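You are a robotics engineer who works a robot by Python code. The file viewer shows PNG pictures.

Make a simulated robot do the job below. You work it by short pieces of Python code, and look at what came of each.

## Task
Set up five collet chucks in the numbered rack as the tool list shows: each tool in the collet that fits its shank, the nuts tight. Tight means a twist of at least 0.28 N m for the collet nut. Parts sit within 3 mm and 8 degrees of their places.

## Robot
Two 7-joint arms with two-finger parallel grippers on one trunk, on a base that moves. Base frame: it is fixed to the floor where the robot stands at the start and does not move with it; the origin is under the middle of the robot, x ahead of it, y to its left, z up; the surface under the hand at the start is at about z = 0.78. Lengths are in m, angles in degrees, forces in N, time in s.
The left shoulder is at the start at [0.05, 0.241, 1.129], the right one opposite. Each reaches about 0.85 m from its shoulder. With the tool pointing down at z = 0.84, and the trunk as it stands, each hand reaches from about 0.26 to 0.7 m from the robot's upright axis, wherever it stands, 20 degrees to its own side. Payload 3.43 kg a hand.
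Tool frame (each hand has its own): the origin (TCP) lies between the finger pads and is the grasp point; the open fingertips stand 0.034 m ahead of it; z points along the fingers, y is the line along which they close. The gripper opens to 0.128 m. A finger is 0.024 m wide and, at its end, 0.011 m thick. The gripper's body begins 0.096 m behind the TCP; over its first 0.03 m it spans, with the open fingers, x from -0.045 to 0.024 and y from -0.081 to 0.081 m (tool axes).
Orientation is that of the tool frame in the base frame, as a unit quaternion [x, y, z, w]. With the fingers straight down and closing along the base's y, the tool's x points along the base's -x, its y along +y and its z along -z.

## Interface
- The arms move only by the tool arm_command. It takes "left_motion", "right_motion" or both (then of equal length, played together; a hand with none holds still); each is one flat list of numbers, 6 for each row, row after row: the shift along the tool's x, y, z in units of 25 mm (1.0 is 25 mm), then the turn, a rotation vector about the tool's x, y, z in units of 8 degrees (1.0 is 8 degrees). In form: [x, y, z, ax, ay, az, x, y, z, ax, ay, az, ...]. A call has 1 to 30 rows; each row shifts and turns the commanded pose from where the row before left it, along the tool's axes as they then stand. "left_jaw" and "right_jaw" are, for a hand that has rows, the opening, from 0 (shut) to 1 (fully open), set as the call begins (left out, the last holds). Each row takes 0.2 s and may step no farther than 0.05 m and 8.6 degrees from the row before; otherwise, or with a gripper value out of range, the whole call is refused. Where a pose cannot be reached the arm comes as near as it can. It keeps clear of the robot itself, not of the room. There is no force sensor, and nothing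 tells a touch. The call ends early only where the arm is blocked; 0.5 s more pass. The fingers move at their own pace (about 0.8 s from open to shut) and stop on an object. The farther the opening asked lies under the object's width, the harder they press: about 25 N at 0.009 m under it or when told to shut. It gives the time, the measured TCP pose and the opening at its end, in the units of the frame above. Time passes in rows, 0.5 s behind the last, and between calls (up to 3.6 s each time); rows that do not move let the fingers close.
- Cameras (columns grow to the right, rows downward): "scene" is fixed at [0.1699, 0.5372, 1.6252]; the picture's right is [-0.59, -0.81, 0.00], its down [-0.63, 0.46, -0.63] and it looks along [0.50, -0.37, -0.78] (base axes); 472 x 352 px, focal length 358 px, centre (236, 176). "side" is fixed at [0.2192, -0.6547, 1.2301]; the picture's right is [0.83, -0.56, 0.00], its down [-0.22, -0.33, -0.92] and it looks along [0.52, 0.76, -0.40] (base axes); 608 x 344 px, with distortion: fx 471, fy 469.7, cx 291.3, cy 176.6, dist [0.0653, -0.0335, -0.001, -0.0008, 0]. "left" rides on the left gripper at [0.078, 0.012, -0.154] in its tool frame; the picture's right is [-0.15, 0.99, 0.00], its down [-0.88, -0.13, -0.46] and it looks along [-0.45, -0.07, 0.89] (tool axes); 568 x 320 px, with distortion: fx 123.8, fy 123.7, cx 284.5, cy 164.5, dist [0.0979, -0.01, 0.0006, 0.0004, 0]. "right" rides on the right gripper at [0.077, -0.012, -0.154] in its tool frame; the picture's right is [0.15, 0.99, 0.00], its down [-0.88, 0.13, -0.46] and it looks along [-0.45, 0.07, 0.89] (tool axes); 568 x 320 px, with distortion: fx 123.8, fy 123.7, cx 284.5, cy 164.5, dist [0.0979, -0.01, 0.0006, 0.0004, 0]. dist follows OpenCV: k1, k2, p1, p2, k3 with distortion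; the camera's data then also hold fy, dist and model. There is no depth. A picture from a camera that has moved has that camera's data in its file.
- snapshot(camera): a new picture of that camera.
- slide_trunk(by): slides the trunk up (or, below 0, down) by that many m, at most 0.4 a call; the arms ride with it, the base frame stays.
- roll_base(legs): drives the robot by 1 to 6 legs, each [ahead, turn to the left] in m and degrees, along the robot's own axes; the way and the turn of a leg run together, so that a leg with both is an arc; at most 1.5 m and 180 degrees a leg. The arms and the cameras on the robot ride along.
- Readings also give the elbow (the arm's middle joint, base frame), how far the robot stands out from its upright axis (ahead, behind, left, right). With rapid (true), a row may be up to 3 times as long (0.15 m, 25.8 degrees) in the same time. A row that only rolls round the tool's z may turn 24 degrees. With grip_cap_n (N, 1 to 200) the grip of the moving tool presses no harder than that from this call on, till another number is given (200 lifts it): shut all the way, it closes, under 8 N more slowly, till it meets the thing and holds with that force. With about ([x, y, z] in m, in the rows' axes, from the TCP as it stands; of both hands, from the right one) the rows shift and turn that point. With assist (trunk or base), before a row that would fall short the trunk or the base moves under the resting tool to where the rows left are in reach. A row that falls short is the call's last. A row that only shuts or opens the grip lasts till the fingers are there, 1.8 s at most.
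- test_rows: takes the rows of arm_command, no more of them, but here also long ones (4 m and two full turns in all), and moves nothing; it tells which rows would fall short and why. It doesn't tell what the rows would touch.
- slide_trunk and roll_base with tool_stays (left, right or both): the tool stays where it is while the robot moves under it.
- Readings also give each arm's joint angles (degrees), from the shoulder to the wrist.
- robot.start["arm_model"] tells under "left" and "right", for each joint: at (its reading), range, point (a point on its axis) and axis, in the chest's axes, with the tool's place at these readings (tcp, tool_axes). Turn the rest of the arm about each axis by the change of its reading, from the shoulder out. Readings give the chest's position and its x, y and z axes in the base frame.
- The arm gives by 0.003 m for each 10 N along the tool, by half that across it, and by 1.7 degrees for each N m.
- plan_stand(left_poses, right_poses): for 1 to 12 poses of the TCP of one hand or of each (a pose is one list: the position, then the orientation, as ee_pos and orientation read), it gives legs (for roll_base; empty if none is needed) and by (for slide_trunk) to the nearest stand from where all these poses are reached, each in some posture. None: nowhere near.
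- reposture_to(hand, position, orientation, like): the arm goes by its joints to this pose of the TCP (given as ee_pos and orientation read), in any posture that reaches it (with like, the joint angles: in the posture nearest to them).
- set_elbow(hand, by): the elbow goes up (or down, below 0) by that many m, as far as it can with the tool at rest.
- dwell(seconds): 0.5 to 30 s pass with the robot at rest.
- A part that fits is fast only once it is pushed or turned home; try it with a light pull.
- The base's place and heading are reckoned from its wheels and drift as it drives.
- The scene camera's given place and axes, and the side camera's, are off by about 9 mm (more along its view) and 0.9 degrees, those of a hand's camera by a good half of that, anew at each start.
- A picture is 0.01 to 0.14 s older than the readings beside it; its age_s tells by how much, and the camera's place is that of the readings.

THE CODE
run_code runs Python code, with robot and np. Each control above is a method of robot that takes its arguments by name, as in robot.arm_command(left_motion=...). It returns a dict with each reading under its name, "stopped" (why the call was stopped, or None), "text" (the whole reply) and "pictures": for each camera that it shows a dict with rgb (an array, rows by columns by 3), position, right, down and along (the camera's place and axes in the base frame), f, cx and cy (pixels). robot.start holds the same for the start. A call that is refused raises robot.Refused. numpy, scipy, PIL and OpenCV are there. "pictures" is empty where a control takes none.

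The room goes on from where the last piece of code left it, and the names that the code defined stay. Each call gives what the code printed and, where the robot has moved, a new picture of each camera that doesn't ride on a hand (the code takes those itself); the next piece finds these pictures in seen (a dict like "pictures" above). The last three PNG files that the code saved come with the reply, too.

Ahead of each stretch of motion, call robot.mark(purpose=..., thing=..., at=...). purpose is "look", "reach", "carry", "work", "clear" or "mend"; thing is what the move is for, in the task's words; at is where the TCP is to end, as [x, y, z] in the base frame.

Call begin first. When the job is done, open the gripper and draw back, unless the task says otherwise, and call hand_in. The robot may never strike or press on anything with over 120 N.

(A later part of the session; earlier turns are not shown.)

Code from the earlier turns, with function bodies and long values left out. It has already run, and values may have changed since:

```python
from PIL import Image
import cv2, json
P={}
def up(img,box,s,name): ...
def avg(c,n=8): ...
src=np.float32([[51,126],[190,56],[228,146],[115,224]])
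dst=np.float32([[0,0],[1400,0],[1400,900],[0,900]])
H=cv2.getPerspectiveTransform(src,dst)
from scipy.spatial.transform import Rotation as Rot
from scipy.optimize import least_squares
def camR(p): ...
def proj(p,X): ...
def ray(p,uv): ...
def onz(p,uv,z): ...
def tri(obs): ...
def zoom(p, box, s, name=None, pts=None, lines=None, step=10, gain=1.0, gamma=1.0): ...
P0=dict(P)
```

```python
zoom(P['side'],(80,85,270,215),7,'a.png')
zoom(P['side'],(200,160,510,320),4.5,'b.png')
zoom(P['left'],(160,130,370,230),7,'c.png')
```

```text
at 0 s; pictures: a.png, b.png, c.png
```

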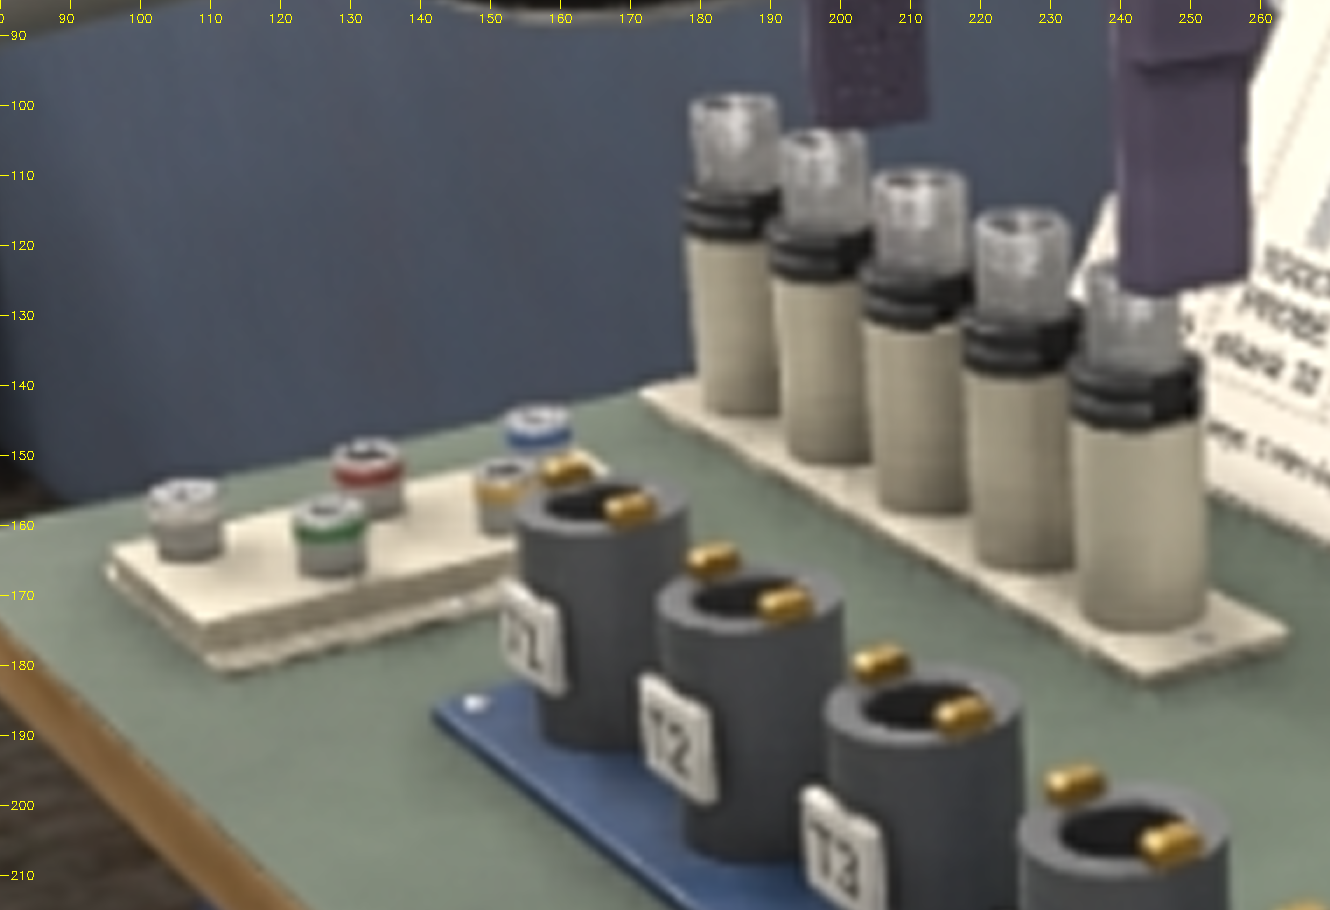

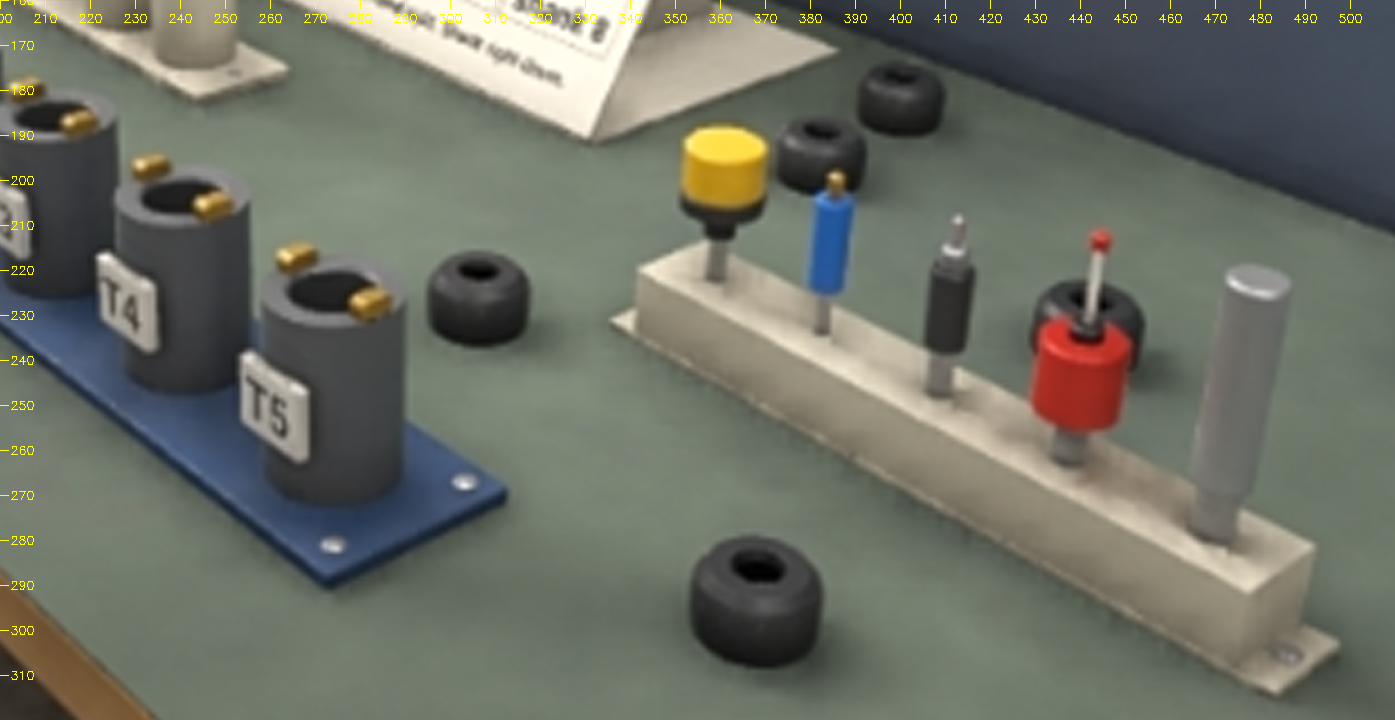

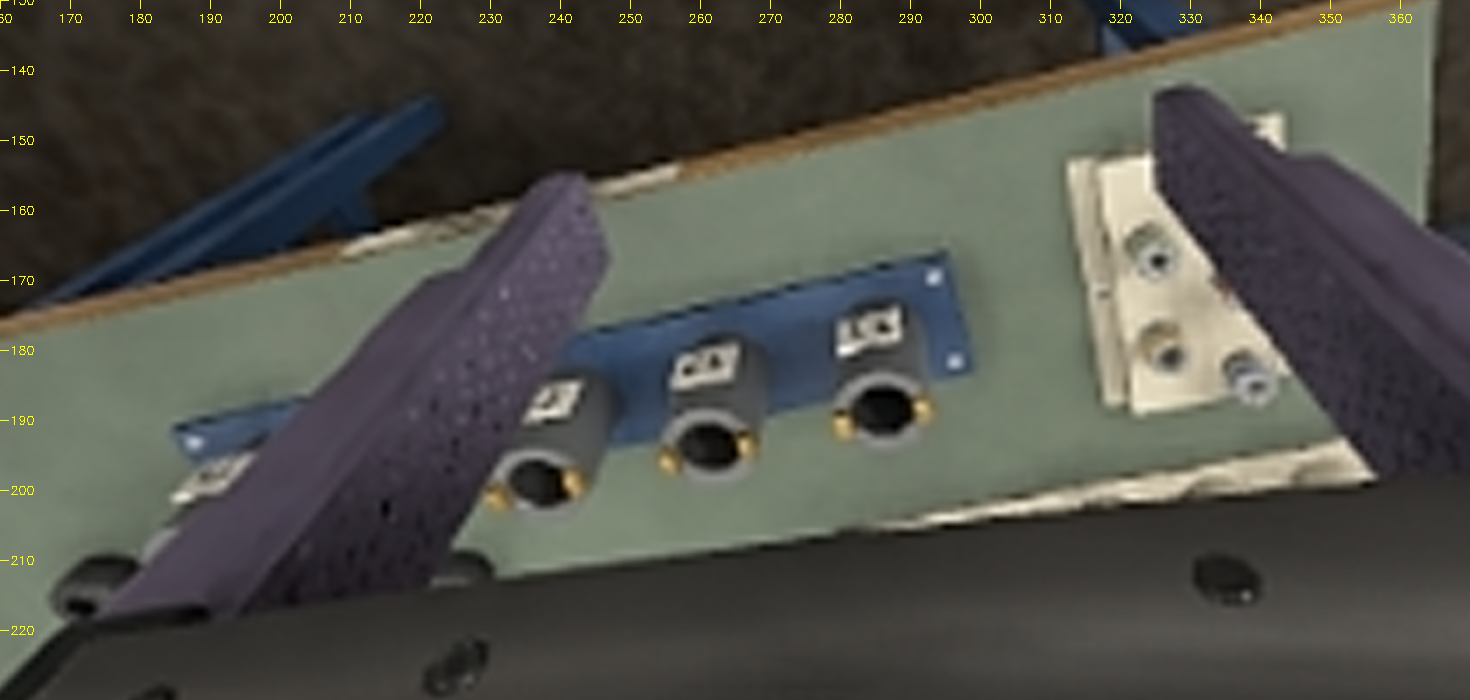

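```python
OBS=[]  # (viewname, pointname, uv)
VIEWS={}
def quatR(q): return Rot.from_quat(q).as_matrix()
def addview(name,p,cam,st=None):
    VIEWS[name]=dict(p=p,cam=cam)
for c in P0: addview(c+'0',P0[c],c)
def addobs(view,x0,y0,s,d):
    for k,(X,Y) in d.items(): OBS.append((view,k,np.array([x0+X/s,y0+Y/s])))
addobs('scene0',80,160,6,dict(H1=(117,447),H2=(269,343),H3=(413,243),H4=(548,152),H5=(675,68),Cb=(425,676),Cy=(563,661),Cr=(520,790),Cg=(661,772),Cw=(621,912),sFL=(803,519),sNL=(895,613),K1p=(873,451),K1m=(951,387),K2p=(1043,314),K2m=(1113,256),K3p=(1196,187),P1=(912,424),P2=(1075,291),htNL=(150,708),htNR=(811,215),cs=(674,704)))
addobs('scene0',200,70,7,dict(NA=(101,266),NB=(241,332),NC=(549,214),ND=(581,579),brush=(611,313),stylus=(693,245),edge=(773,190),probe=(853,108),bar=(932,44),sign=(188,531),b1=(597,413),b2=(675,356),b3=(751,305),b4=(823,254),b5=(893,204)))
addobs('side0',80,85,7,dict(H1=(735,101),H2=(824,137),H3=(920,178),H4=(1023,219),Cw=(184,490),Cg=(330,504),Cr=(367,448),Cy=(509,467),Cb=(538,413),sNL=(476,703),K1p=(566,467),K1m=(630,509),K2p=(713,559),K2m=(785,603),K3p=(880,662),K3m=(962,714),K4p=(1074,782),K4m=(1170,845),P1=(600,502),P2=(750,598),P3=(922,705),P4=(1122,830),htNR=(1145,676),htNL=(640,392)))
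addobs('side0',200,160,4.5,dict(K5p=(296,257),K5m=(370,302),P5=(333,290),sNR=(333,545),sFR=(464,482),ND=(479,269),NE=(757,567),NB=(821,129),NA=(901,72),NC=(1090,298),brush=(725,143),stylus=(836,178),edge=(958,218),probe=(1101,241),bar=(1257,282),sign=(593,141),b1=(715,279),b2=(822,332),b3=(939,393),b4=(1069,459),b5=(1214,532)))
addobs('right0',200,100,5,dict(sNR=(314,172),sNL=(970,191),K5m=(323,252),K5p=(391,254),K4m=(474,257),K4p=(542,259),K3m=(625,263),K3p=(694,265),K2m=(780,268),K2p=(853,269),K1m=(943,273),K1p=(1019,274),Cw=(1328,162),Cg=(1207,213),Cr=(1250,262),Cy=(1143,302),Cb=(1184,347),H1=(1328,572),H2=(1206,565),H3=(1091,556),H4=(977,546),ND=(434,365),brush=(330,479),cs=(1081,243),P5=(358,249),P4=(507,256),P3=(657,259),sign=(522,499)))
addobs('left0',160,130,7,dict(sNL=(934,277),sFL=(955,361),sNR=(194,442),K1p=(924,409),K1m=(844,424),K2p=(746,445),K2m=(669,460),K3p=(573,483),K3m=(497,498),Cg=(1158,260),Cy=(1170,355),Cb=(1255,386),cs=(1104,293),NE=(82,603),P1=(884,410),P2=(709,446)))
CAMS=['scene','side','left','right']
CAL={c:np.zeros(6) for c in CAMS}
def cal(p,cam,c=None):
    c=CAL[cam] if c is None else c
    R=camR(p); q=dict(p); q['position']=p['position']+R@c[:3]; R2=R@Rot.from_rotvec(c[3:6]).as_matrix()
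    q['right'],q['down'],q['along']=R2.T; return q
def bundle(extra=None,verbose=True):
    names=sorted({k for v,k,uv in OBS if sum(1 for o in OBS if o[1]==k)>1})
    X0=np.array([tri([(cal(VIEWS[v]['p'],VIEWS[v]['cam']),uv) for v,k,uv in OBS if k==n])[0] for n in names])
    idx={n:i for i,n in enumerate(names)}
    byv={v:[(idx[k],uv) for vv,k,uv in OBS if vv==v and k in idx] for v in VIEWS}
    def f(x):
        C={c:x[6*i:6*i+6] for i,c in enumerate(CAMS)}; X=x[24:].reshape(-1,3); r=[]
        for v,l in byv.items():
            if not l: continue
            V=VIEWS[v]; r.append(((proj(cal(V['p'],V['cam'],C[V['cam']]),X[[i for i,u in l]])-np.array([u for i,u in l]))/0.3).ravel())
        for c in CAMS:
            s=1 if c in('scene','side') else .55
            r.append(C[c]/(s*np.array([.005,.005,.008,.009,.009,.009])))
        if extra: r.append(extra(C,{n:X[i] for n,i in idx.items()}))
        return np.concatenate(r)
    s=least_squares(f,np.r_[np.concatenate([CAL[c] for c in CAMS]),X0.ravel()],loss='soft_l1',x_scale=0.001)
    for i,c in enumerate(CAMS): CAL[c]=s.x[6*i:6*i+6]
    X=s.x[24:].reshape(-1,3); W={n:X[i] for n,i in idx.items()}
    if verbose:
        print('rms',np.sqrt(np.mean(s.fun**2)))
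        for c in CAMS: print(c,CAL[c][:3]*1000,np.degrees(CAL[c][3:]))
        for n in names: print(n,W[n],[np.round(proj(cal(VIEWS[v]['p'],VIEWS[v]['cam']),W[n])-uv,1).tolist() for v,k,uv in OBS if k==n])
    return W
W=bundle()
```

```text
rms 0.5286574552653238
scene [-1.9847 -1.7169  0.5924] [-0.0134  0.7826  0.8583]
side [ 4.324  -1.2746 -1.5672] [-0.1577 -0.2988 -0.8043]
left [-1.3245 -1.4246  1.4115] [-0.0082 -0.0304  0.0633]
right [ 1.7486 -0.0242 -1.1521] [-0.0316  0.2398  0.1007]
Cb [0.5757 0.4826 0.8163] [[0.0, -0.1], [0.1, 0.7], [0.3, -0.2], [0.1, 0.3]]
Cg [0.4853 0.4297 0.8175] [[0.0, -0.1], [-0.2, 0.3], [0.1, 0.1], [0.2, 0.3]]
Cr [0.5123 0.4765 0.8177] [[-0.0, -0.1], [0.1, 0.4], [0.2, 0.0]]
Cw [0.4489 0.4705 0.8178] [[0.1, 0.2], [0.0, -0.1], [-0.0, 0.2]]
Cy [0.548  0.4359 0.8163] [[-0.1, -0.2], [-0.3, 0.5], [0.1, 0.1], [0.0, 0.2]]
H1 [0.6806 0.5367 0.9095] [[-0.1, -0.1], [-0.3, -0.2], [-0.2, -0.1]]
H2 [0.6884 0.47   0.9091] [[-0.1, -0.2], [-0.1, 0.0], [0.0, -0.2]]
H3 [0.6953 0.4024 0.9093] [[-0.0, 0.0], [-0.1, -0.2], [-0.2, -0.0]]
H4 [0.7021 0.3346 0.9091] [[0.1, -0.0], [-0.0, 0.3], [0.1, 0.4]]
K1m [0.5296 0.2548 0.8661] [[-0.1, 0.2], [0.1, -0.2], [-0.1, -0.1], [-0.1, -0.0]]
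K1p [0.5252 0.2973 0.8663] [[0.1, 0.0], [0.1, -0.0], [0.1, 0.1], [-0.0, -0.2]]
K2m [0.5388 0.1602 0.8666] [[-0.1, -0.0], [-0.0, 0.0], [-0.0, -0.1], [-0.1, 0.1]]
K2p [0.5343 0.2025 0.8666] [[-0.1, -0.0], [-0.1, -0.1], [-0.2, 0.1], [-0.0, -0.2]]
K3m [0.5483 0.0658 0.8668] [[0.1, -0.0], [0.1, -0.1], [-0.0, -0.0]]
K3p [0.5441 0.1078 0.8671] [[-0.0, 0.0], [0.1, -0.1], [-0.1, -0.0], [-0.0, -0.2]]
K4m [ 0.5576 -0.0292  0.8668] [[0.1, -0.0], [0.1, -0.2]]
K4p [0.5535 0.0134 0.8672] [[-0.0, 0.0], [-0.0, 0.1]]
K5m [ 0.5672 -0.1237  0.8679] [[0.1, -0.0], [0.1, -0.3]]
K5p [ 0.5628 -0.0814  0.8674] [[0.1, -0.0], [0.1, -0.2]]
NA [0.9733 0.0152 0.8085] [[0.0, 0.3], [0.1, -0.1]]
NB [ 0.8939 -0.011   0.8072] [[0.1, 0.5], [0.1, -0.1]]
NC [ 0.8707 -0.1882  0.8075] [[0.0, 0.0], [0.0, -0.0]]
ND [ 0.6776 -0.0349  0.8063] [[0.0, -0.1], [-0.1, 0.1], [0.0, 0.3]]
NE [ 0.638  -0.2474  0.8062] [[-0.0, 0.1], [0.0, 0.3]]
P1 [0.5276 0.2761 0.8613] [[0.0, 0.1], [0.1, -0.1], [-0.1, 0.0]]
P2 [0.5371 0.1816 0.861 ] [[0.1, 0.1], [0.1, -0.1], [0.1, -0.1]]
P3 [0.5458 0.0867 0.8618] [[-0.1, 0.0], [-0.1, 0.2]]
P4 [ 0.5558 -0.0077  0.8622] [[0.1, -0.0], [0.1, -0.1]]
P5 [ 0.5649 -0.1028  0.8633] [[-0.0, 0.0], [-0.0, 0.1]]
b1 [ 0.7447 -0.1046  0.8145] [[0.0, 0.1], [0.0, -0.0]]
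b2 [ 0.7505 -0.1595  0.8154] [[0.0, 0.0], [0.0, -0.0]]
b3 [ 0.7557 -0.2145  0.8153] [[-0.1, -0.3], [-0.1, 0.1]]
b4 [ 0.7612 -0.2691  0.8159] [[-0.1, -0.4], [-0.1, 0.1]]
b5 [ 0.7663 -0.3237  0.8169] [[-0.1, -0.5], [-0.1, 0.1]]
bar [ 0.7655 -0.3227  0.9102] [[0.0, 0.1], [0.0, -0.0]]
brush [ 0.7447 -0.1044  0.8753] [[0.1, 0.2], [0.0, -0.0], [0.0, 0.2]]
cs [0.5191 0.4062 0.7853] [[-0.3, -0.2], [0.1, -0.1], [-0.4, -0.3]]
edge [ 0.7557 -0.213   0.8867] [[-0.1, -0.6], [-0.1, 0.1]]
htNL [0.6467 0.5765 0.7854] [[0.0, 0.1], [0.1, -0.1]]
htNR [0.683  0.2198 0.7867] [[0.0, 0.1], [0.1, -0.1]]
probe [ 0.7615 -0.2681  0.901 ] [[0.0, 0.1], [0.0, -0.0]]
sFL [0.552  0.3172 0.7911] [[0.0, -0.0], [0.0, -0.0]]
sNL [0.4931 0.3114 0.7887] [[0.1, 0.3], [0.1, -0.3], [-0.1, 0.1], [0.0, -0.2]]
sNR [ 0.5396 -0.1433  0.79  ] [[-0.0, -0.0], [-0.1, 0.0], [0.1, 0.0]]
sign [0.8241 0.0733 0.7841] [[0.0, -0.2], [-0.1, 0.2], [0.1, 0.2]]
stylus [ 0.7505 -0.1589  0.8815] [[0.1, 0.4], [0.1, -0.1]]
at 0 s; pictures: none, as the robot has not moved
```

```python
r=robot.snapshot(camera='left'); print({k:v for k,v in r.items() if k!='pictures'})
sc=cal(P0['scene'],'scene'); sd=cal(P0['side'],'side'); lf=cal(P0['left'],'left'); rt=cal(P0['right'],'right')
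zt=0.783
print('edge',onz(sc,[[80+728/6,340],[80+1040/6,160+788/6],[200+1260/7,70+700/7]],zt), onz(sd,[[69.5,163.5],[200,286]],zt))
print('back',onz(sc,[[38,199],[209,98.5],[275,62]],zt))
print('sign',onz(sc,[[114,223.5]],zt), tri([(sc,np.array([189.8,56.])),(sd,np.array([385,65.5]))]),tri([(sc,np.array([51,126.])),(sd,np.array([267.3,43.5]))]))
print(robot.plan_stand(right_poses=[[0.973,0.015,0.82,0,1,0,0]]))
print(robot.plan_stand(left_poses=[[0.973,0.015,0.82,0,1,0,0]]))
print(robot.plan_stand(left_poses=[[0.68,0.537,0.93,0,1,0,0],[0.68,0.537,1.03,0,1,0,0],[0.565,-0.10,0.92,0,1,0,0],[0.449,0.47,0.84,0,1,0,0]]))
zoom(P0['left'],(100,0,330,140),6,'a.png',gamma=0.7)
zoom(P0['right'],(230,0,400,120),6,'b.png',gamma=0.7)
zoom(P0['scene'],(300,160,472,352),6,'c.png',gamma=0.7)
```

```text
{'stopped': None, 'text': 'taken', 'taken': ''}
edge [[ 0.3859  0.469   0.783 ]
 [ 0.4008  0.3087  0.783 ]
 [ 0.4579 -0.2383  0.783 ]] [[ 0.3778  0.5512  0.783 ]
 [ 0.4428 -0.0834  0.783 ]]
back [[ 0.9854  0.6279  0.783 ]
 [ 1.0546 -0.0166  0.783 ]
 [ 1.0805 -0.3599  0.783 ]]
sign [[0.7779 0.4909 0.783 ]] (array([0.9694, 0.0909, 1.0433]), [array([0. , 0.1]), array([ 0. , -0.1])]) (array([0.9232, 0.5064, 1.0433]), [array([0.2, 0.5]), array([ 0.3, -0.4])])
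{'stopped': None, 'text': 'legs: [[0.225, 0.0], [0.0, 90.0]]\nby: 0.0', 'legs': [[0.225, 0.0], [0.0, 90.0]], 'by': 0.0, 'pictures': {}}
{'stopped': None, 'text': 'legs: [[0.0, -33.7], [0.2704, 0.0], [0.0, -26.3]]\nby: 0.0', 'legs': [[0.0, -33.7], [0.2704, 0.0], [0.0, -26.3]], 'by': 0.0, 'pictures': {}}
{'stopped': None, 'text': 'legs: [[0.225, 0.0], [0.0, -15.0]]\nby: 0.0', 'legs': [[0.225, 0.0], [0.0, -15.0]], 'by': 0.0, 'pictures': {}}
at 0 s; pictures: scene, side, a.png, b.png, c.png
```

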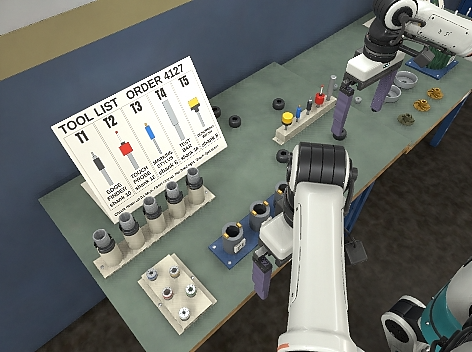

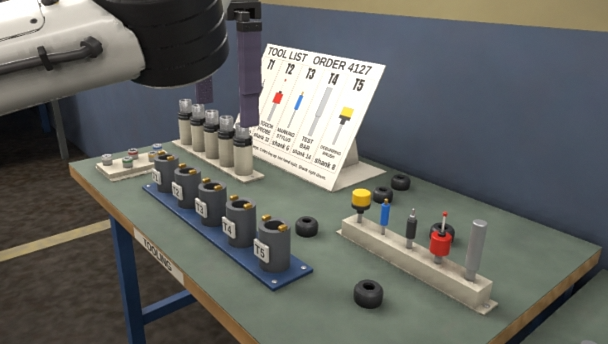

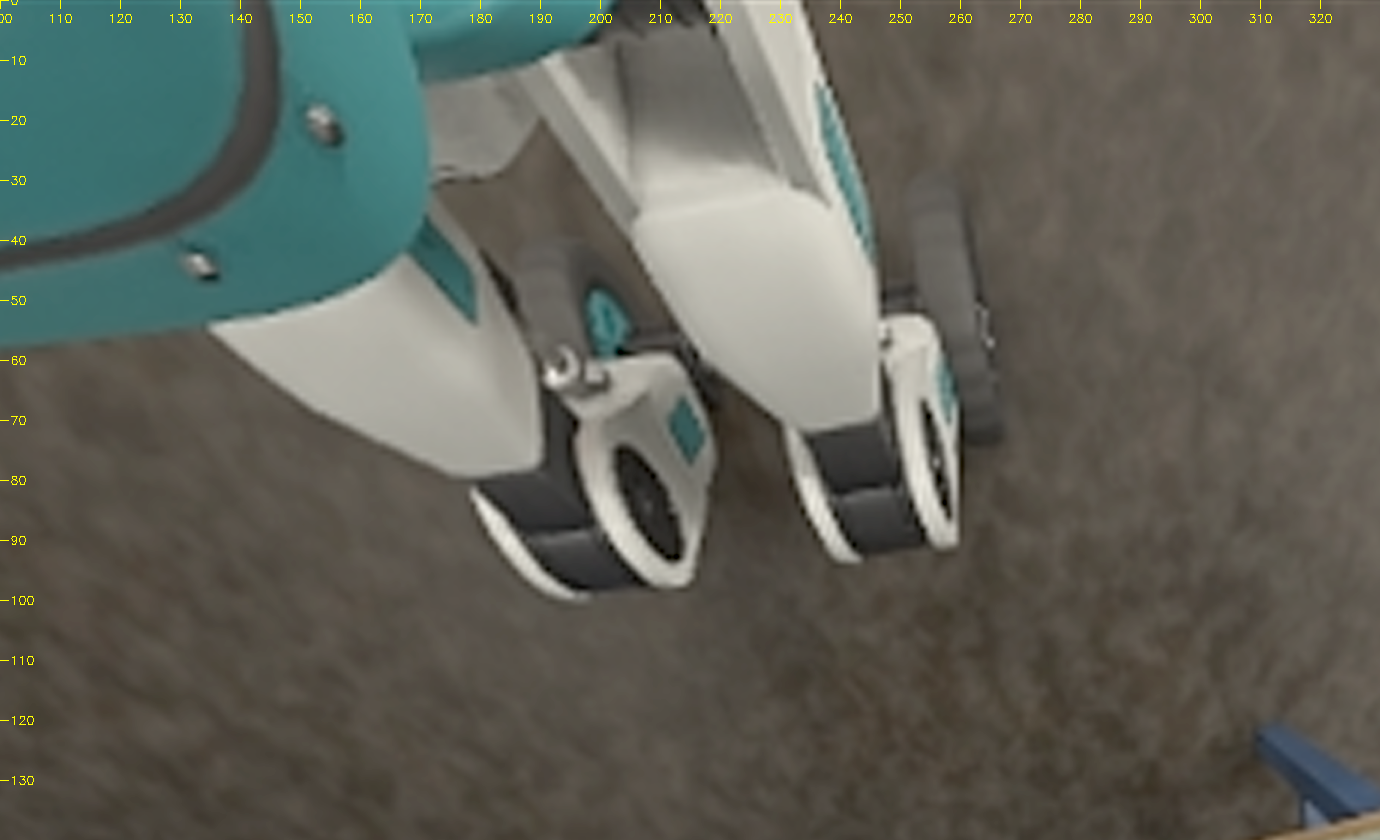

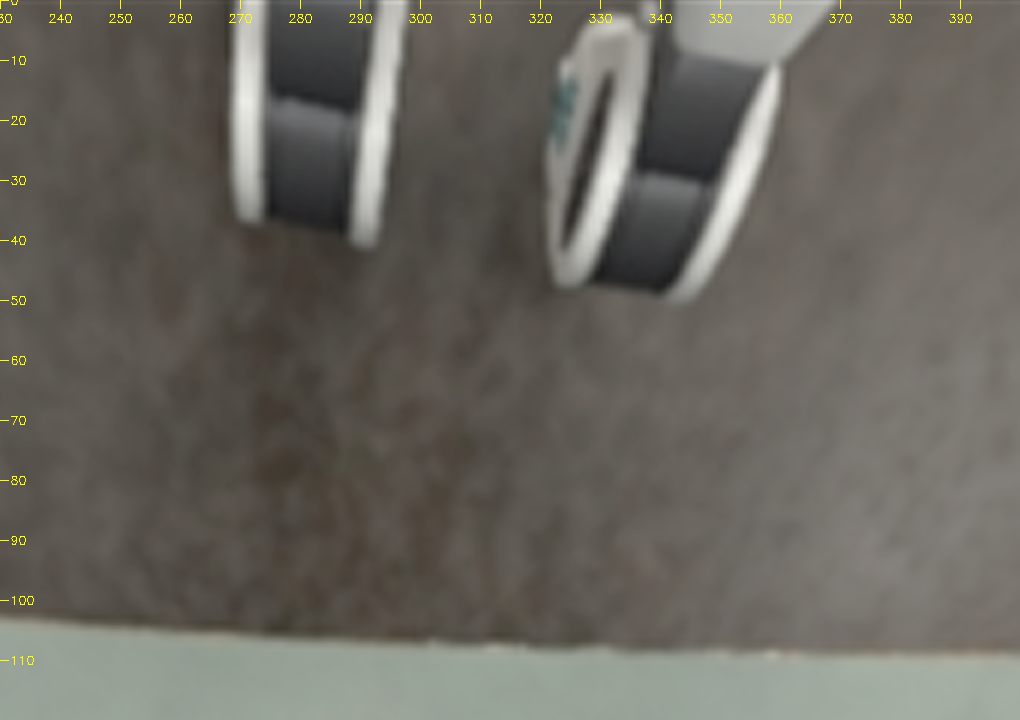

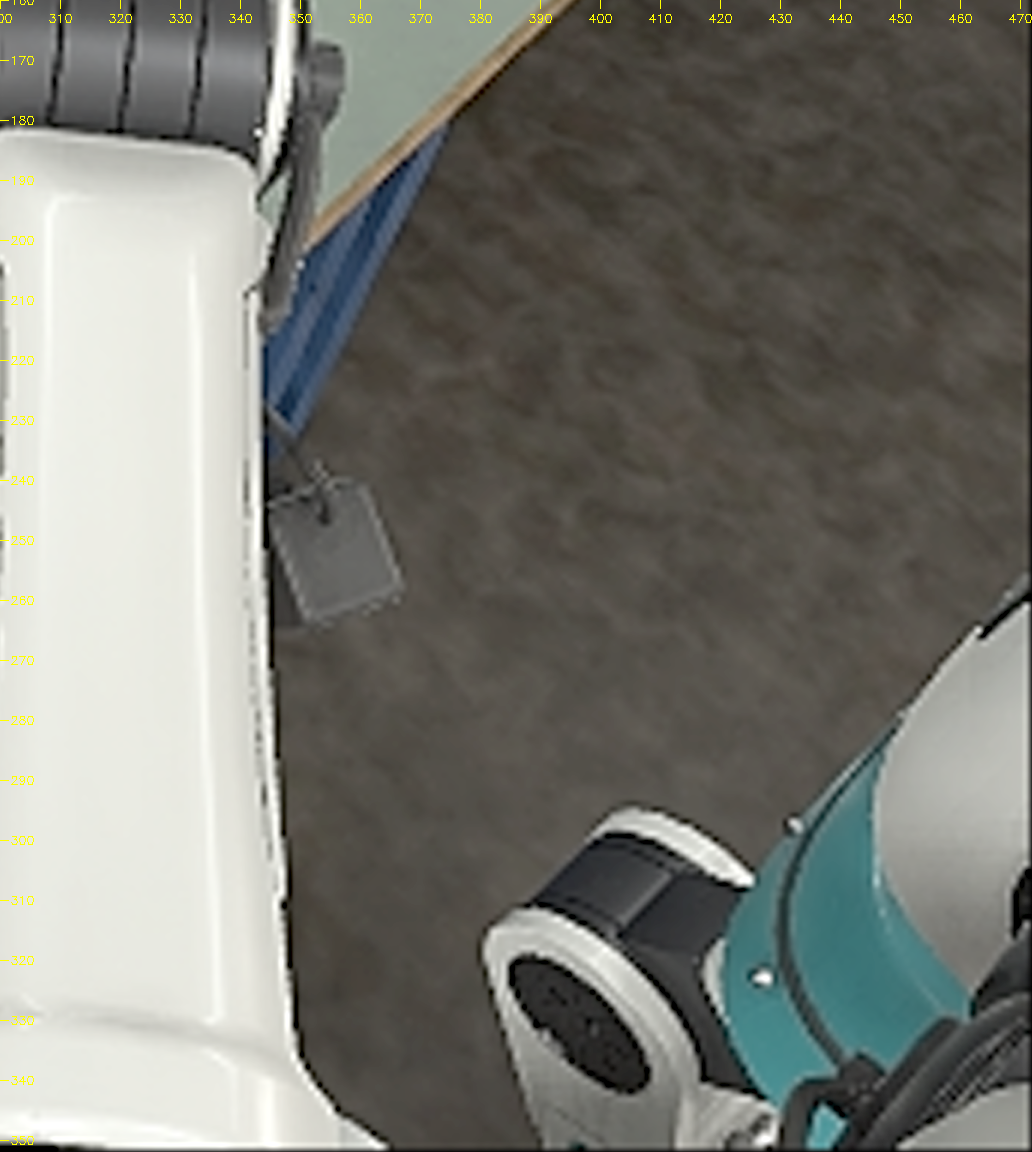

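```python
print('knees',tri([(lf,np.array([198,99.])),(rt,np.array([281,38.]))]),tri([(lf,np.array([249,92.])),(rt,np.array([335,48.]))]))
print('trunk screw',tri([(lf,np.array([153.5,20.5])),(sc,np.array([427,322.7]))]),tri([(lf,np.array([133,43.5])),(sc,np.array([432.5,297.5]))]))
print('leg feet',onz(lf,[[221,146],[311,122]],0.0))
AM=robot.start['arm_model']
def fk(h,q,allj=False):
    m=AM[h]; R=np.eye(3); t=np.zeros(3); pts=[];ax=[]
    for i in range(7):
        a=np.array(m['axis'][i]);a/=np.linalg.norm(a); p=np.array(m['point'][i])
        pts.append(R@p+t); ax.append(R@a)
        Ri=Rot.from_rotvec(a*np.radians(q[i]-m['at'][i])).as_matrix()
        t=R@(p-Ri@p)+t; R=R@Ri
    T=np.array(m['tool_axes']).T; u,s,vt=np.linalg.svd(T);T=u@vt
    if allj: return R@np.array(m['tcp'])+t,R@T,np.array(pts),np.array(ax)
    return R@np.array(m['tcp'])+t,R@T
def ik(h,p,R,q0,margin=3,it=60):
    lo=np.array(AM[h]['range'])[:,0]+margin;hi=np.array(AM[h]['range'])[:,1]-margin
    q=np.clip(np.array(q0,float),lo,hi)
    for k in range(it):
        pp,RR,pts,ax=fk(h,q,True)
        e=np.r_[p-pp,0.2*Rot.from_matrix(R@RR.T).as_rotvec()]
        if np.linalg.norm(e)<2e-4: break
        J=np.vstack([np.cross(ax,pp-pts).T,0.2*ax.T])
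        act=np.ones(7)
        for rep in range(3):
            Jm=J*act; dq=Jm.T@np.linalg.solve(Jm@Jm.T+1e-4*np.eye(6),e)
            bad=((q<=lo+1e-6)&(dq<0))|((q>=hi-1e-6)&(dq>0))
            if not bad.any():break
            act[bad]=0
        dq=np.degrees(dq); dq*=min(1,15/np.abs(dq).max()); q=np.clip(q+dq,lo,hi)
    return q,np.linalg.norm(e)
RD=np.diag([-1.,1,-1])
def Rz(a): return Rot.from_euler('z',a,degrees=True).as_matrix()
def Rdown(yaw=0,tilt=0): # tilt>0: fingers lean away from the camera side (ahead at yaw 0)
    return Rz(yaw)@Rot.from_euler('y',-tilt,degrees=True).as_matrix()@RD
def tobase(st,p,R):
    x,y,th,z=st; return Rz(-th)@(np.array(p)-[x,y,z]),Rz(-th)@R
seeds={'left':[AM['left']['at'],[60,40,60,90,-40,60,-130],[101.9,14.6,72,71,85,113,120],[80,80,80,90,0,60,0]],'right':[AM['right']['at'],[-12,120,-37,121,53,92,134],[60,80,-80,90,0,80,180-10]]}
for h in ['left','right']:
    print(h,fk(h,[0]*7,True))
```

```text
knees (array([ 0.1925, -0.1314,  0.4604]), [array([1.2, 1.2]), array([-0.4, -2.1])]) (array([0.1847, 0.1259, 0.4223]), [array([0.2, 0.2]), array([ 0. , -0.4])])
trunk screw (array([0.1156, 0.122 , 0.9212]), [array([0.6, 0. ]), array([ 0.2, -0.3])]) (array([0.1375, 0.0731, 0.9233]), [array([ 0.1, -0. ]), array([ 0. , -0.1])])
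leg feet [[ 0.5638 -0.3814  0.    ]
 [ 0.4597  0.5307  0.    ]]
left (array([ 0.05  ,  0.2412, -0.8459]), array([[-1.,  0., -0.],
       [ 0.,  1., -0.],
       [ 0., -0., -1.]]), array([[ 0.05  ,  0.1768,  0.    ],
       [ 0.05  ,  0.2412,  0.    ],
       [ 0.05  ,  0.2413, -0.0929],
       [ 0.07  ,  0.2412, -0.3099],
       [ 0.05  ,  0.2412, -0.4059],
       [ 0.05  ,  0.2412, -0.6099],
       [ 0.05  ,  0.2412, -0.6649]]), array([[ 0.    , -1.    ,  0.    ],
       [ 1.    ,  0.    ,  0.    ],
       [-0.    ,  0.    ,  1.    ],
       [-0.    , -1.    ,  0.0001],
       [ 0.0001,  0.0001,  1.    ],
       [ 0.    , -1.    ,  0.    ],
       [ 0.    ,  0.    ,  1.    ]]))
right (array([ 0.05 , -0.241, -0.846]), array([[-1.    , -0.0001,  0.0002],
       [-0.0001,  1.    ,  0.    ],
       [-0.0002,  0.    , -1.    ]]), array([[ 0.05  , -0.1767,  0.    ],
       [ 0.05  , -0.2411,  0.    ],
       [ 0.05  , -0.2412, -0.0931],
       [ 0.07  , -0.2412, -0.3101],
       [ 0.05  , -0.2411, -0.4061],
       [ 0.05  , -0.2411, -0.61  ],
       [ 0.05  , -0.2411, -0.665 ]]), array([[ 0.    , -1.    ,  0.    ],
       [-1.    ,  0.    ,  0.0001],
       [ 0.    ,  0.    , -1.    ],
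       [ 0.0001, -1.    , -0.0001],
       [ 0.    ,  0.    , -1.    ],
       [ 0.0001, -1.    , -0.0001],
       [ 0.0002,  0.    , -1.    ]]))
at 0 s; pictures: none, as the robot has not moved
```

```python
def aik(h,p,R,n=72):
    # all swivel solutions, chest frame; returns q (n,7), elbows
    sg=1 if h=='left' else -1
    S=np.array([0.05,sg*0.2412,0]); w=p-0.236*R[:,2]; v=w-S; d=np.linalg.norm(v)
    a=np.hypot(.31,.02);b=np.hypot(.30,.02); off=np.arctan(.02/.31)+np.arctan(.02/.3)
    c=(d*d-a*a-b*b)/(2*a*b)
    if abs(c)>1: return None
    q4=np.arccos(c)+off
    R4=Rot.from_rotvec([0,-q4,0]).as_matrix()
    w0=np.array([.02,0,-.31])+R4@np.array([-.02,0,-.30])
    R0=Rot.align_vectors([v/d],[w0/d])[0]
    Rs=Rot.from_rotvec(np.outer(np.linspace(0,2*np.pi,n,endpoint=False),v/d))*R0
    e=Rs.as_euler('YXZ'); out=[]
    for alt in (0,1):
        ee=e if alt==0 else np.c_[e[:,0]+np.pi,np.pi-e[:,1],e[:,2]+np.pi]
        q1=-ee[:,0];q2=sg*ee[:,1];q3=sg*ee[:,2]
        Rw=np.transpose(Rs.as_matrix()@R4,(0,2,1))@R@RD.T
        f=Rot.from_matrix(Rw).as_euler('ZYZ')
        for alt2 in (0,1):
            ff=f if alt2==0 else np.c_[f[:,0]+np.pi,-f[:,1],f[:,2]+np.pi]
            q=np.degrees(np.c_[q1,q2,q3,np.full(n,q4),sg*ff[:,0],-ff[:,1],sg*ff[:,2]])
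            q=(q+180)%360-180
            out.append(np.c_[q,S+Rs.apply([.02,0,-.31])])
    return np.vstack(out)
RNG=np.array(AM['left']['range'])
def margin(h,p,R,ret=False):
    s=aik(h,p,R,36)
    if s is None: return -50
    q=s[:,:7]; m=np.minimum(q-RNG[:,0],RNG[:,1]-q)[:,:6]; m[:,3]=np.minimum(144-q[:,3],(q[:,3]-15))
    mm=m.min(1); mm[q[:,5]<0]=-40
    i=mm.argmax()
    return (mm[i],s[i]) if ret else mm[i]
import warnings; warnings.filterwarnings('ignore')
print(margin('left',*fk('left',AM['left']['at']),True))
POT={i:np.array([0.5274+0.0094*(i-1),0.276-0.0946*(i-1)]) for i in range(1,6)}
LP=[(np.r_[POT[i],z],Rdown(6)) for i in (1,3,5) for z in (0.92,1.02)]+[([0.68,0.537,z],Rdown(6)) for z in(.92,1.02)]+[([0.702,0.267,1.02],Rdown(6)),([0.449,0.47,0.83],Rdown(6)),([0.449,0.47,0.93],Rdown(6))]
RP=[(np.r_[POT[i],z],Rdown(6)) for i in (1,3,4,5) for z in (0.925,1.03)]+[([0.894,-0.011,0.82],Rdown(6)),([0.871,-0.188,0.82],Rdown(6)),([0.766,-0.323,0.88],Rdown(6)),([0.766,-0.323,1.0],Rdown(6)),([0.638,-0.247,0.82],Rdown(6))]
import itertools
def sweep(h,PS,xs,ys,ths,zs):
    res=[]
    for st in itertools.product(xs,ys,ths,zs):
        m=99
        for p,R in PS:
            m=min(m,margin(h,*tobase(st,p,R)))
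            if m<0:break
        res.append((m,st))
    res.sort(reverse=True); return res
for r in sweep('left',LP,[.12,.16,.2,.24],[0,.04,.08],[-20,-10,0,6],[1.128,1.18,1.22])[:10]: print(r)
for r in sweep('right',RP,[.2,.23,.26],[0,.04,.08,.12],[6,15,25,35],[1.128,1.18,1.22])[:10]: print(r)
```

```text
(np.float64(22.269923298901688), array([  -9.9576,  121.9188,   33.9928,  121.7301,  -52.1849,   90.0828, -135.6963,    0.0963,    0.4984,    0.1679]))
(np.float64(19.99421768662063), (0.12, 0, -10, 1.22))
(np.float64(19.818604385565095), (0.12, 0, -10, 1.128))
(np.float64(19.74718427911506), (0.12, 0, -10, 1.18))
(np.float64(18.757657856889296), (0.12, 0.04, -10, 1.22))
(np.float64(18.24634227899577), (0.12, 0.04, -10, 1.128))
(np.float64(17.811448608213), (0.16, 0, 0, 1.22))
(np.float64(17.810908911742843), (0.12, 0.04, -10, 1.18))
(np.float64(17.742776282662987), (0.16, 0, 0, 1.18))
(np.float64(17.141639416687298), (0.16, 0, 0, 1.128))
(np.float64(15.855911982413573), (0.12, 0, 0, 1.22))
(np.float64(7.308200334468779), (0.23, 0.12, 6, 1.128))
(np.float64(6.628686135346584), (0.2, 0.08, 15, 1.128))
(np.float64(6.062394557994935), (0.2, 0.12, 15, 1.128))
(np.float64(5.768396688365101), (0.2, 0.12, 15, 1.18))
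(np.float64(3.101846303663251), (0.2, 0, 25, 1.22))
(np.float64(3.0490312034336284), (0.23, 0.04, 15, 1.22))
(np.float64(2.765592486565538), (0.26, 0.08, 6, 1.22))
(np.float64(2.666787053146095), (0.2, 0, 25, 1.128))
(np.float64(2.613587999383526), (0.23, 0.04, 15, 1.128))
(np.float64(2.3564614823153534), (0.2, 0, 25, 1.18))
at 0 s; pictures: none, as the robot has not moved
```

```python
RP=[(np.r_[POT[i],z],Rdown(6)) for i in (1,3,4,5) for z in (0.925,1.03)]+[([0.766,-0.323,0.88],Rdown(6)),([0.766,-0.323,1.0],Rdown(6)),([0.638,-0.247,0.82],Rdown(6))]
res=sweep('right',RP,[.14,.17,.2,.23],[0,.04,.08,.12],[6,15,25,35],[1.128,1.2])
def mintilt(st,p,yaw):
    for t in range(0,61,5):
        if margin('right',*tobase(st,p,Rdown(yaw,t)))>8: return t
for m,st in res[:25]:
    if m>5: print(round(m,1),st,[mintilt(st,[0.973,0.015,0.82],y) for y in (30,50)],mintilt(st,[0.894,-0.011,0.82],20),mintilt(st,[0.871,-0.188,0.82],0))
```

```text
19.4 (0.14, 0.08, 15, 1.2) [None, None] 20 10
18.9 (0.14, 0.12, 15, 1.2) [60, None] 20 10
18.7 (0.14, 0.12, 15, 1.128) [40, None] 15 10
18.5 (0.14, 0.08, 15, 1.128) [45, None] 15 10
15.7 (0.17, 0.12, 6, 1.2) [None, None] 20 15
15.6 (0.14, 0.12, 6, 1.2) [None, None] 30 20
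15.2 (0.17, 0.12, 6, 1.128) [45, None] 15 10
14.6 (0.14, 0.12, 6, 1.128) [None, None] 25 15
14.4 (0.14, 0, 25, 1.2) [40, None] 15 0
14.3 (0.14, 0, 25, 1.128) [35, 45] 10 0
13.7 (0.2, 0.12, 6, 1.2) [40, None] 10 5
13.6 (0.2, 0.12, 6, 1.128) [35, 50] 10 0
13.0 (0.17, 0.08, 15, 1.2) [40, None] 10 5
12.8 (0.17, 0.08, 15, 1.128) [35, 45] 10 0
12.5 (0.17, 0.12, 15, 1.2) [40, None] 10 5
12.3 (0.17, 0.12, 15, 1.128) [30, 45] 5 0
12.2 (0.14, 0.04, 25, 1.2) [40, None] 10 0
12.1 (0.14, 0.04, 25, 1.128) [30, 40] 10 0
11.3 (0.14, 0.04, 15, 1.2) [None, None] 25 10
11.3 (0.17, 0.04, 15, 1.2) [45, None] 15 5
11.2 (0.14, 0.08, 25, 1.2) [35, None] 10 0
11.0 (0.14, 0.08, 25, 1.128) [30, 40] 5 0
11.0 (0.14, 0.12, 25, 1.2) [35, None] 10 5
10.8 (0.14, 0.12, 25, 1.128) [30, 40] 5 0
10.2 (0.17, 0.04, 15, 1.128) [35, 45] 10 0
at 0 s; pictures: none, as the robot has not moved
```

```python
def rowsof(p0,R0,poses):
    rows=[];p,R=np.array(p0,float),R0
    for p1,R1 in poses:
        rows+=list(R.T@(np.array(p1)-p)/0.025)+list(np.degrees(Rot.from_matrix(R.T@R1).as_rotvec())/8); p,R=np.array(p1,float),R1
    return [float(round(x,5)) for x in rows]
CMD={h:[np.array(AM[h]['tcp'])+[0,0,1.1277],fk(h,AM[h]['at'])[1]] for h in('left','right')}
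def vtest(h,st,poses):
    ps=[tobase(st,p,R) for p,R in poses]
    r=robot.test_rows(**{h+'_motion':rowsof(*CMD[h],ps)}); print(r['text']); return r
A=(0.15,0,0,0)
D=Rdown(6)
def at(i,z): return np.r_[POT[i],z]
r=vtest('left',A,[([0.709,0.267,1.02],D),([0.709,0.267,.915],D),([0.709,0.267,1.02],D),(at(2,1.02),D),(at(2,.915),D),(at(1,1.02),D),([0.68,0.537,1.02],D),([0.68,0.537,.915],D),([0.449,0.47,0.95],D),([0.449,0.47,0.83],D),(at(1,1.0),D),(at(1,.92),D),(at(3,1.0),D),(at(3,.92),D),(at(5,1.02),D),(at(5,.915),D)])
print({k:v for k,v in r.items() if k!='text'})
B=(0.15,0,25,0)
r=vtest('right',B,[([0.766,-0.323,1.0],D),([0.766,-0.323,.88],D),(at(5,1.03),D),(at(5,.925),D),(at(4,1.03),D),(at(4,.925),D),(at(3,1.03),D),(at(3,.925),D),(at(2,1.03),D),(at(2,.925),D),(at(1,1.03),D),(at(1,.925),D)])
```

```text
left hand would fall short: row 7, 8, 13, 14, 15, 16 (row 7: joint 1, 7 at its end (1 is at the shoulder); short by 0.034 m and 0.0 degrees; another posture of the arm reaches the last pose; with assist the robot looks for a place from which the rows are in reach)
{'stopped': None, 'left hand would fall short': 'row 7, 8, 13, 14, 15, 16 (row 7: joint 1, 7 at its end (1 is at the shoulder); short by 0.034 m and 0.0 degrees; another posture of the arm reaches the last pose; with assist the robot looks for a place from which the rows are in reach)', 'pictures': {}}
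every row is in reach
at 0 s; pictures: scene, side
```

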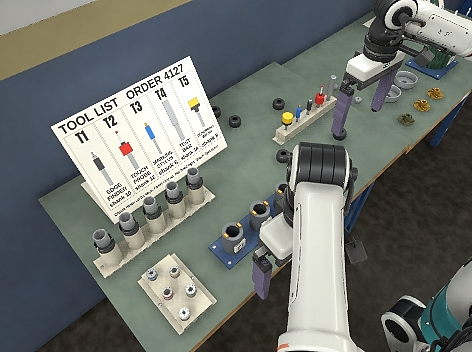

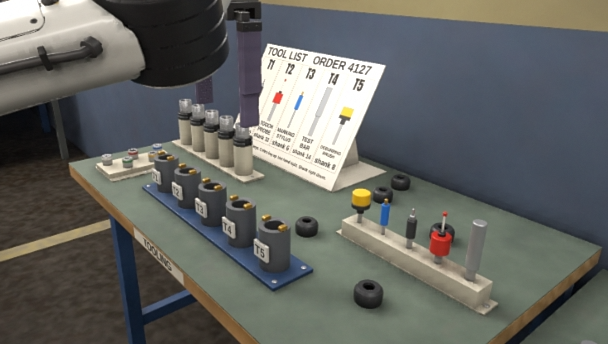

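```python
def best(h,st,p,R,sign,z=1.128):
    s=aik(h,*tobase(st[:3]+(z,),p,R),144)
    q=s[:,:7]; m=np.minimum(q-RNG[:,0],RNG[:,1]-q)[:,[0,1,2,4,5]].min(1); m[(np.sign(q[:,5])!=sign)|(q[:,1]>90)]=-99
    i=m.argmax(); return round(m[i]),s[i,:7].round(),s[i,7:].round(2)
for p in [[0.709,0.267,1.04],[0.709,0.267,.915],[0.68,0.537,1.02],[0.68,0.537,.915],[0.449,0.47,0.95],[0.449,0.47,0.83],[0.576,0.483,.83],at(1,1.02),at(1,.92),at(3,1.02),at(3,.92),at(5,1.02),at(5,.915)]:
    print(np.round(p,2),best('left',A,p,D,1),best('left',A,p,D,-1))
print()
for p in [[0.766,-0.323,1.0],[0.766,-0.323,.88],[.871,-.188,.82],at(5,1.03),at(5,.92),at(3,1.03),at(3,.92),at(1,1.03),at(1,.92)]:
    print(np.round(p,2),best('right',B,p,D,1),best('right',B,p,D,-1))
```

```text
[0.71 0.27 1.04] (25, array([ 123.,   32., -122.,   67.,  -59.,   90., -147.]), array([0.28, 0.39, 0.14])) (25, array([ 123.,   32., -122.,   67.,  121.,  -90.,   33.]), array([0.28, 0.39, 0.14]))
[0.71 0.27 0.92] (33, array([ 105.,   38., -111.,   74.,  -75.,   82., -140.]), array([0.3 , 0.42, 0.06])) (33, array([ 105.,   38., -111.,   74.,  105.,  -82.,   40.]), array([0.3 , 0.42, 0.06]))
[0.68 0.54 1.02] (28, array([117.,  11., 118.,  45.,  48.,  87., 137.]), array([0.32, 0.32, 0.13])) (28, array([ 117.,   11.,  118.,   45., -132.,  -87.,  -43.]), array([0.32, 0.32, 0.13]))
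[0.68 0.54 0.92] (31, array([105.,   8., 115.,  53.,  62.,  79., 131.]), array([0.35, 0.3 , 0.07])) (31, array([ 105.,    8.,  115.,   53., -118.,  -79.,  -49.]), array([0.35, 0.3 , 0.07]))
[0.45 0.47 0.95] (21, array([145.,  -2., 126., 119.,  40.,  48., 108.]), array([0.24, 0.25, 0.25])) (21, array([ 145.,   -2.,  126.,  119., -140.,  -48.,  -72.]), array([0.24, 0.25, 0.25]))
[0.45 0.47 0.83] (23, array([ -42.,   73.,   39.,  119., -103.,   92., -157.]), array([ 0.01,  0.54, -0.07])) (23, array([-42.,  73.,  39., 119.,  77., -92.,  23.]), array([ 0.01,  0.54, -0.07]))
[0.58 0.48 0.83] (36, array([  91.,   77., -102.,   92.,  -90.,   79., -159.]), array([ 0.14,  0.54, -0.  ])) (36, array([  91.,   77., -102.,   92.,   90.,  -79.,   21.]), array([ 0.14,  0.54, -0.  ]))
[0.53 0.28 1.02] (25, array([ 137.,   59., -121.,  117.,  -65.,   90., -123.]), array([0.18, 0.5 , 0.12])) (25, array([ 137.,   59., -121.,  117.,  115.,  -90.,   57.]), array([0.18, 0.5 , 0.12]))
[0.53 0.28 0.92] (31, array([ 114.,   64., -112.,  122.,  -82.,   84., -118.]), array([0.19, 0.51, 0.05])) (31, array([ 114.,   64., -112.,  122.,   98.,  -84.,   62.]), array([0.19, 0.51, 0.05]))
[0.55 0.09 1.02] (35, array([ 127.,   26., -110.,  106.,  -58.,   80., -103.]), array([0.28, 0.36, 0.17])) (35, array([ 127.,   26., -110.,  106.,  122.,  -80.,   77.]), array([0.28, 0.36, 0.17]))
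[0.55 0.09 0.92] (38, array([ 112.,   28., -109.,  111.,  -75.,   76.,  -96.]), array([0.32, 0.37, 0.1 ])) (38, array([ 112.,   28., -109.,  111.,  105.,  -76.,   84.]), array([0.32, 0.37, 0.1 ]))
[ 0.56 -0.1   1.02] (17, array([110.,  -6., -90.,  72., -71.,  94., -95.]), array([0.34, 0.19, 0.1 ])) (17, array([110.,  -6., -90.,  72., 109., -94.,  85.]), array([0.34, 0.19, 0.1 ]))
[ 0.56 -0.1   0.92] (18, array([ 93.,  -5., -89.,  77., -87.,  91., -91.]), array([0.36, 0.19, 0.02])) (18, array([ 93.,  -5., -89.,  77.,  93., -91.,  89.]), array([0.36, 0.19, 0.02]))

[ 0.77 -0.32  1.  ] (29, array([128.,   6., 117.,  79.,  45.,  73., 131.]), array([ 0.3 , -0.29,  0.18])) (29, array([ 128.,    6.,  117.,   79., -135.,  -73.,  -49.]), array([ 0.3 , -0.29,  0.18]))
[ 0.77 -0.32  0.88] (31, array([ 109.,   80., -115.,   82.,  -86.,   84., -159.]), array([ 0.12, -0.54,  0.02])) (31, array([ 109.,   80., -115.,   82.,   94.,  -84.,   21.]), array([ 0.12, -0.54,  0.02]))
[ 0.87 -0.19  0.82] (38, array([  90.,   45., -108.,   45.,  -77.,   77., -162.]), array([ 0.28, -0.45, -0.01])) (38, array([  90.,   45., -108.,   45.,  103.,  -77.,   18.]), array([ 0.28, -0.45, -0.01]))
[ 0.56 -0.1   1.03] (24, array([ 145.,   62., -123.,  125.,  -61.,   91., -105.]), array([ 0.15, -0.51,  0.12])) (24, array([ 145.,   62., -123.,  125.,  119.,  -91.,   75.]), array([ 0.15, -0.51,  0.12]))
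[ 0.56 -0.1   0.92] (31, array([ 118.,   68., -114.,  132.,  -82.,   84., -100.]), array([ 0.17, -0.52,  0.05])) (31, array([ 118.,   68., -114.,  132.,   98.,  -84.,   80.]), array([ 0.17, -0.52,  0.05]))
[0.55 0.09 1.03] (34, array([ 131.,   26., -113.,  105.,  -55.,   79.,  -92.]), array([ 0.27, -0.36,  0.18])) (34, array([ 131.,   26., -113.,  105.,  125.,  -79.,   88.]), array([ 0.27, -0.36,  0.18]))
[0.55 0.09 0.92] (38, array([ 112.,   28., -109.,  111.,  -75.,   75.,  -83.]), array([ 0.32, -0.37,  0.1 ])) (38, array([ 112.,   28., -109.,  111.,  105.,  -75.,   97.]), array([ 0.32, -0.37,  0.1 ]))
[0.53 0.28 1.03] (16, array([108.,  -7., -89.,  62., -73.,  97., -91.]), array([ 0.34, -0.18,  0.1 ])) (16, array([108.,  -7., -89.,  62., 107., -97.,  89.]), array([ 0.34, -0.18,  0.1 ]))
[0.53 0.28 0.92] (18, array([ 93.,  -5., -89.,  68., -87.,  92., -87.]), array([ 0.36, -0.19,  0.02])) (18, array([ 93.,  -5., -89.,  68.,  93., -92.,  93.]), array([ 0.36, -0.19,  0.02]))
at 0 s; pictures: none, as the robot has not moved
```

```python
LOG=[]
def quat(R): return Rot.from_matrix(R).as_quat().tolist()
def meas(r,h): return np.array(r[h+'_ee_pos']),quatR(r[h+'_orientation'])
def show(r,hs=('left','right')):
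    LOG.append(r)
    for h in hs:
        p,R=meas(r,h)
        print(h,'pos',p,'dp mm',np.round((p-CMD[h][0])*1000,1),'drot',np.round(np.degrees(Rot.from_matrix(R@CMD[h][1].T).as_rotvec()),2),'gap',r[h+'_finger_gap'],'q',r[h+'_joint angles'])
    print('t',r['time_s'],'stopped',r['stopped'],'base',r['robot x, y, heading'],'chest',r['chest position'])
    ex=[l for l in r['text'].split('\n') if not any(l.startswith(k) for k in('time_s','left_','right_','trunk travel','robot x','stands out','chest '))]
    if ex: print(ex)
q0=np.array(AM['left']['at']); m,q1,e=best('left',A,[0.70,0.267,1.02],D,1); print(q1)
print(np.array([np.r_[fk('left',q0+(q1-q0)*s)[0],fk('left',q0+(q1-q0)*s)[1][:,2]] for s in np.linspace(0,1,9)]))
robot.mark(purpose='reach',thing='collet chuck for T5',at=[0.55,0.267,1.02])
r=robot.reposture_to(hand='left',position=[0.55,0.267,1.02],orientation=quat(D),like=[float(x) for x in q1])
CMD['left']=[np.array([0.55,0.267,1.02]),D.copy()]
show(r)
P1={c:avg(c,6) for c in CAMS}
for c in('left','right'):
    p,R=meas(r,c); print(c,R.T@(P1[c]['position']-p),R.T@camR(P1[c]))
    p,R=meas(robot.start,c); print(c,R.T@(P0[c]['position']-p),R.T@camR(P0[c]))
zoom(P1['left'],(150,100,420,240),5,'a.png')
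```

```text
[ 121.   35. -120.   72.  -63.   88. -144.]
[[ 0.3223  0.3004 -0.0553  0.0004  0.     -1.    ]
 [ 0.3377  0.3518 -0.0578  0.0626 -0.1972 -0.9784]
 [ 0.3549  0.3771 -0.0815  0.1053 -0.3936 -0.9132]
 [ 0.3819  0.3689 -0.1146  0.0961 -0.552  -0.8283]
 [ 0.4159  0.332  -0.1432  0.0287 -0.6401 -0.7678]
 [ 0.4492  0.2827 -0.1607 -0.0667 -0.6336 -0.7708]
 [ 0.4793  0.2441 -0.1667 -0.133  -0.5196 -0.844 ]
 [ 0.5121  0.237  -0.1557 -0.1155 -0.3007 -0.9467]
 [ 0.5507  0.271  -0.1098  0.0013  0.0003 -1.    ]]
left pos [0.5505 0.267  1.0202] dp mm [0.5 0.  0.2] drot [ 0.    0.   -0.16] gap 0.1278 q [119.2, 35.6, -116.4, 72.4, -65.2, 89.5, -142.9]
right pos [ 0.5038 -0.0724  1.0798] dp mm [0.9 0.8 0.4] drot [-0.02  0.1  -0.06] gap 0.1283 q [101.7, 14.6, -72.2, 71.7, -85.2, 113.0, -120.2]
t 4.9 stopped None base [0.0022, -0.0001, 0.0] chest [0.0001, 0.0, 1.1286]
scene 0.6651848349964227
side 0.6775245410721387
left 4.0882479202973165
right 2.2423515273301344
left [ 0.0769  0.0106 -0.1538] [[-0.1465 -0.88   -0.4519]
 [ 0.9892 -0.1287 -0.07  ]
 [ 0.0034 -0.4573  0.8893]]
left [ 0.0762  0.0126 -0.1535] [[-0.1463 -0.8808 -0.4503]
 [ 0.9892 -0.1307 -0.0656]
 [-0.0011 -0.4551  0.8905]]
right [ 0.0806 -0.0132 -0.1547] [[ 0.1474 -0.88   -0.4515]
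 [ 0.9891  0.1313  0.067 ]
 [ 0.0004 -0.4565  0.8897]]
right [ 0.0806 -0.0133 -0.1547] [[ 0.1492 -0.8799 -0.4511]
 [ 0.9888  0.1329  0.0677]
 [ 0.0004 -0.4562  0.8899]]
at 5 s; pictures: scene, side, a.png
```

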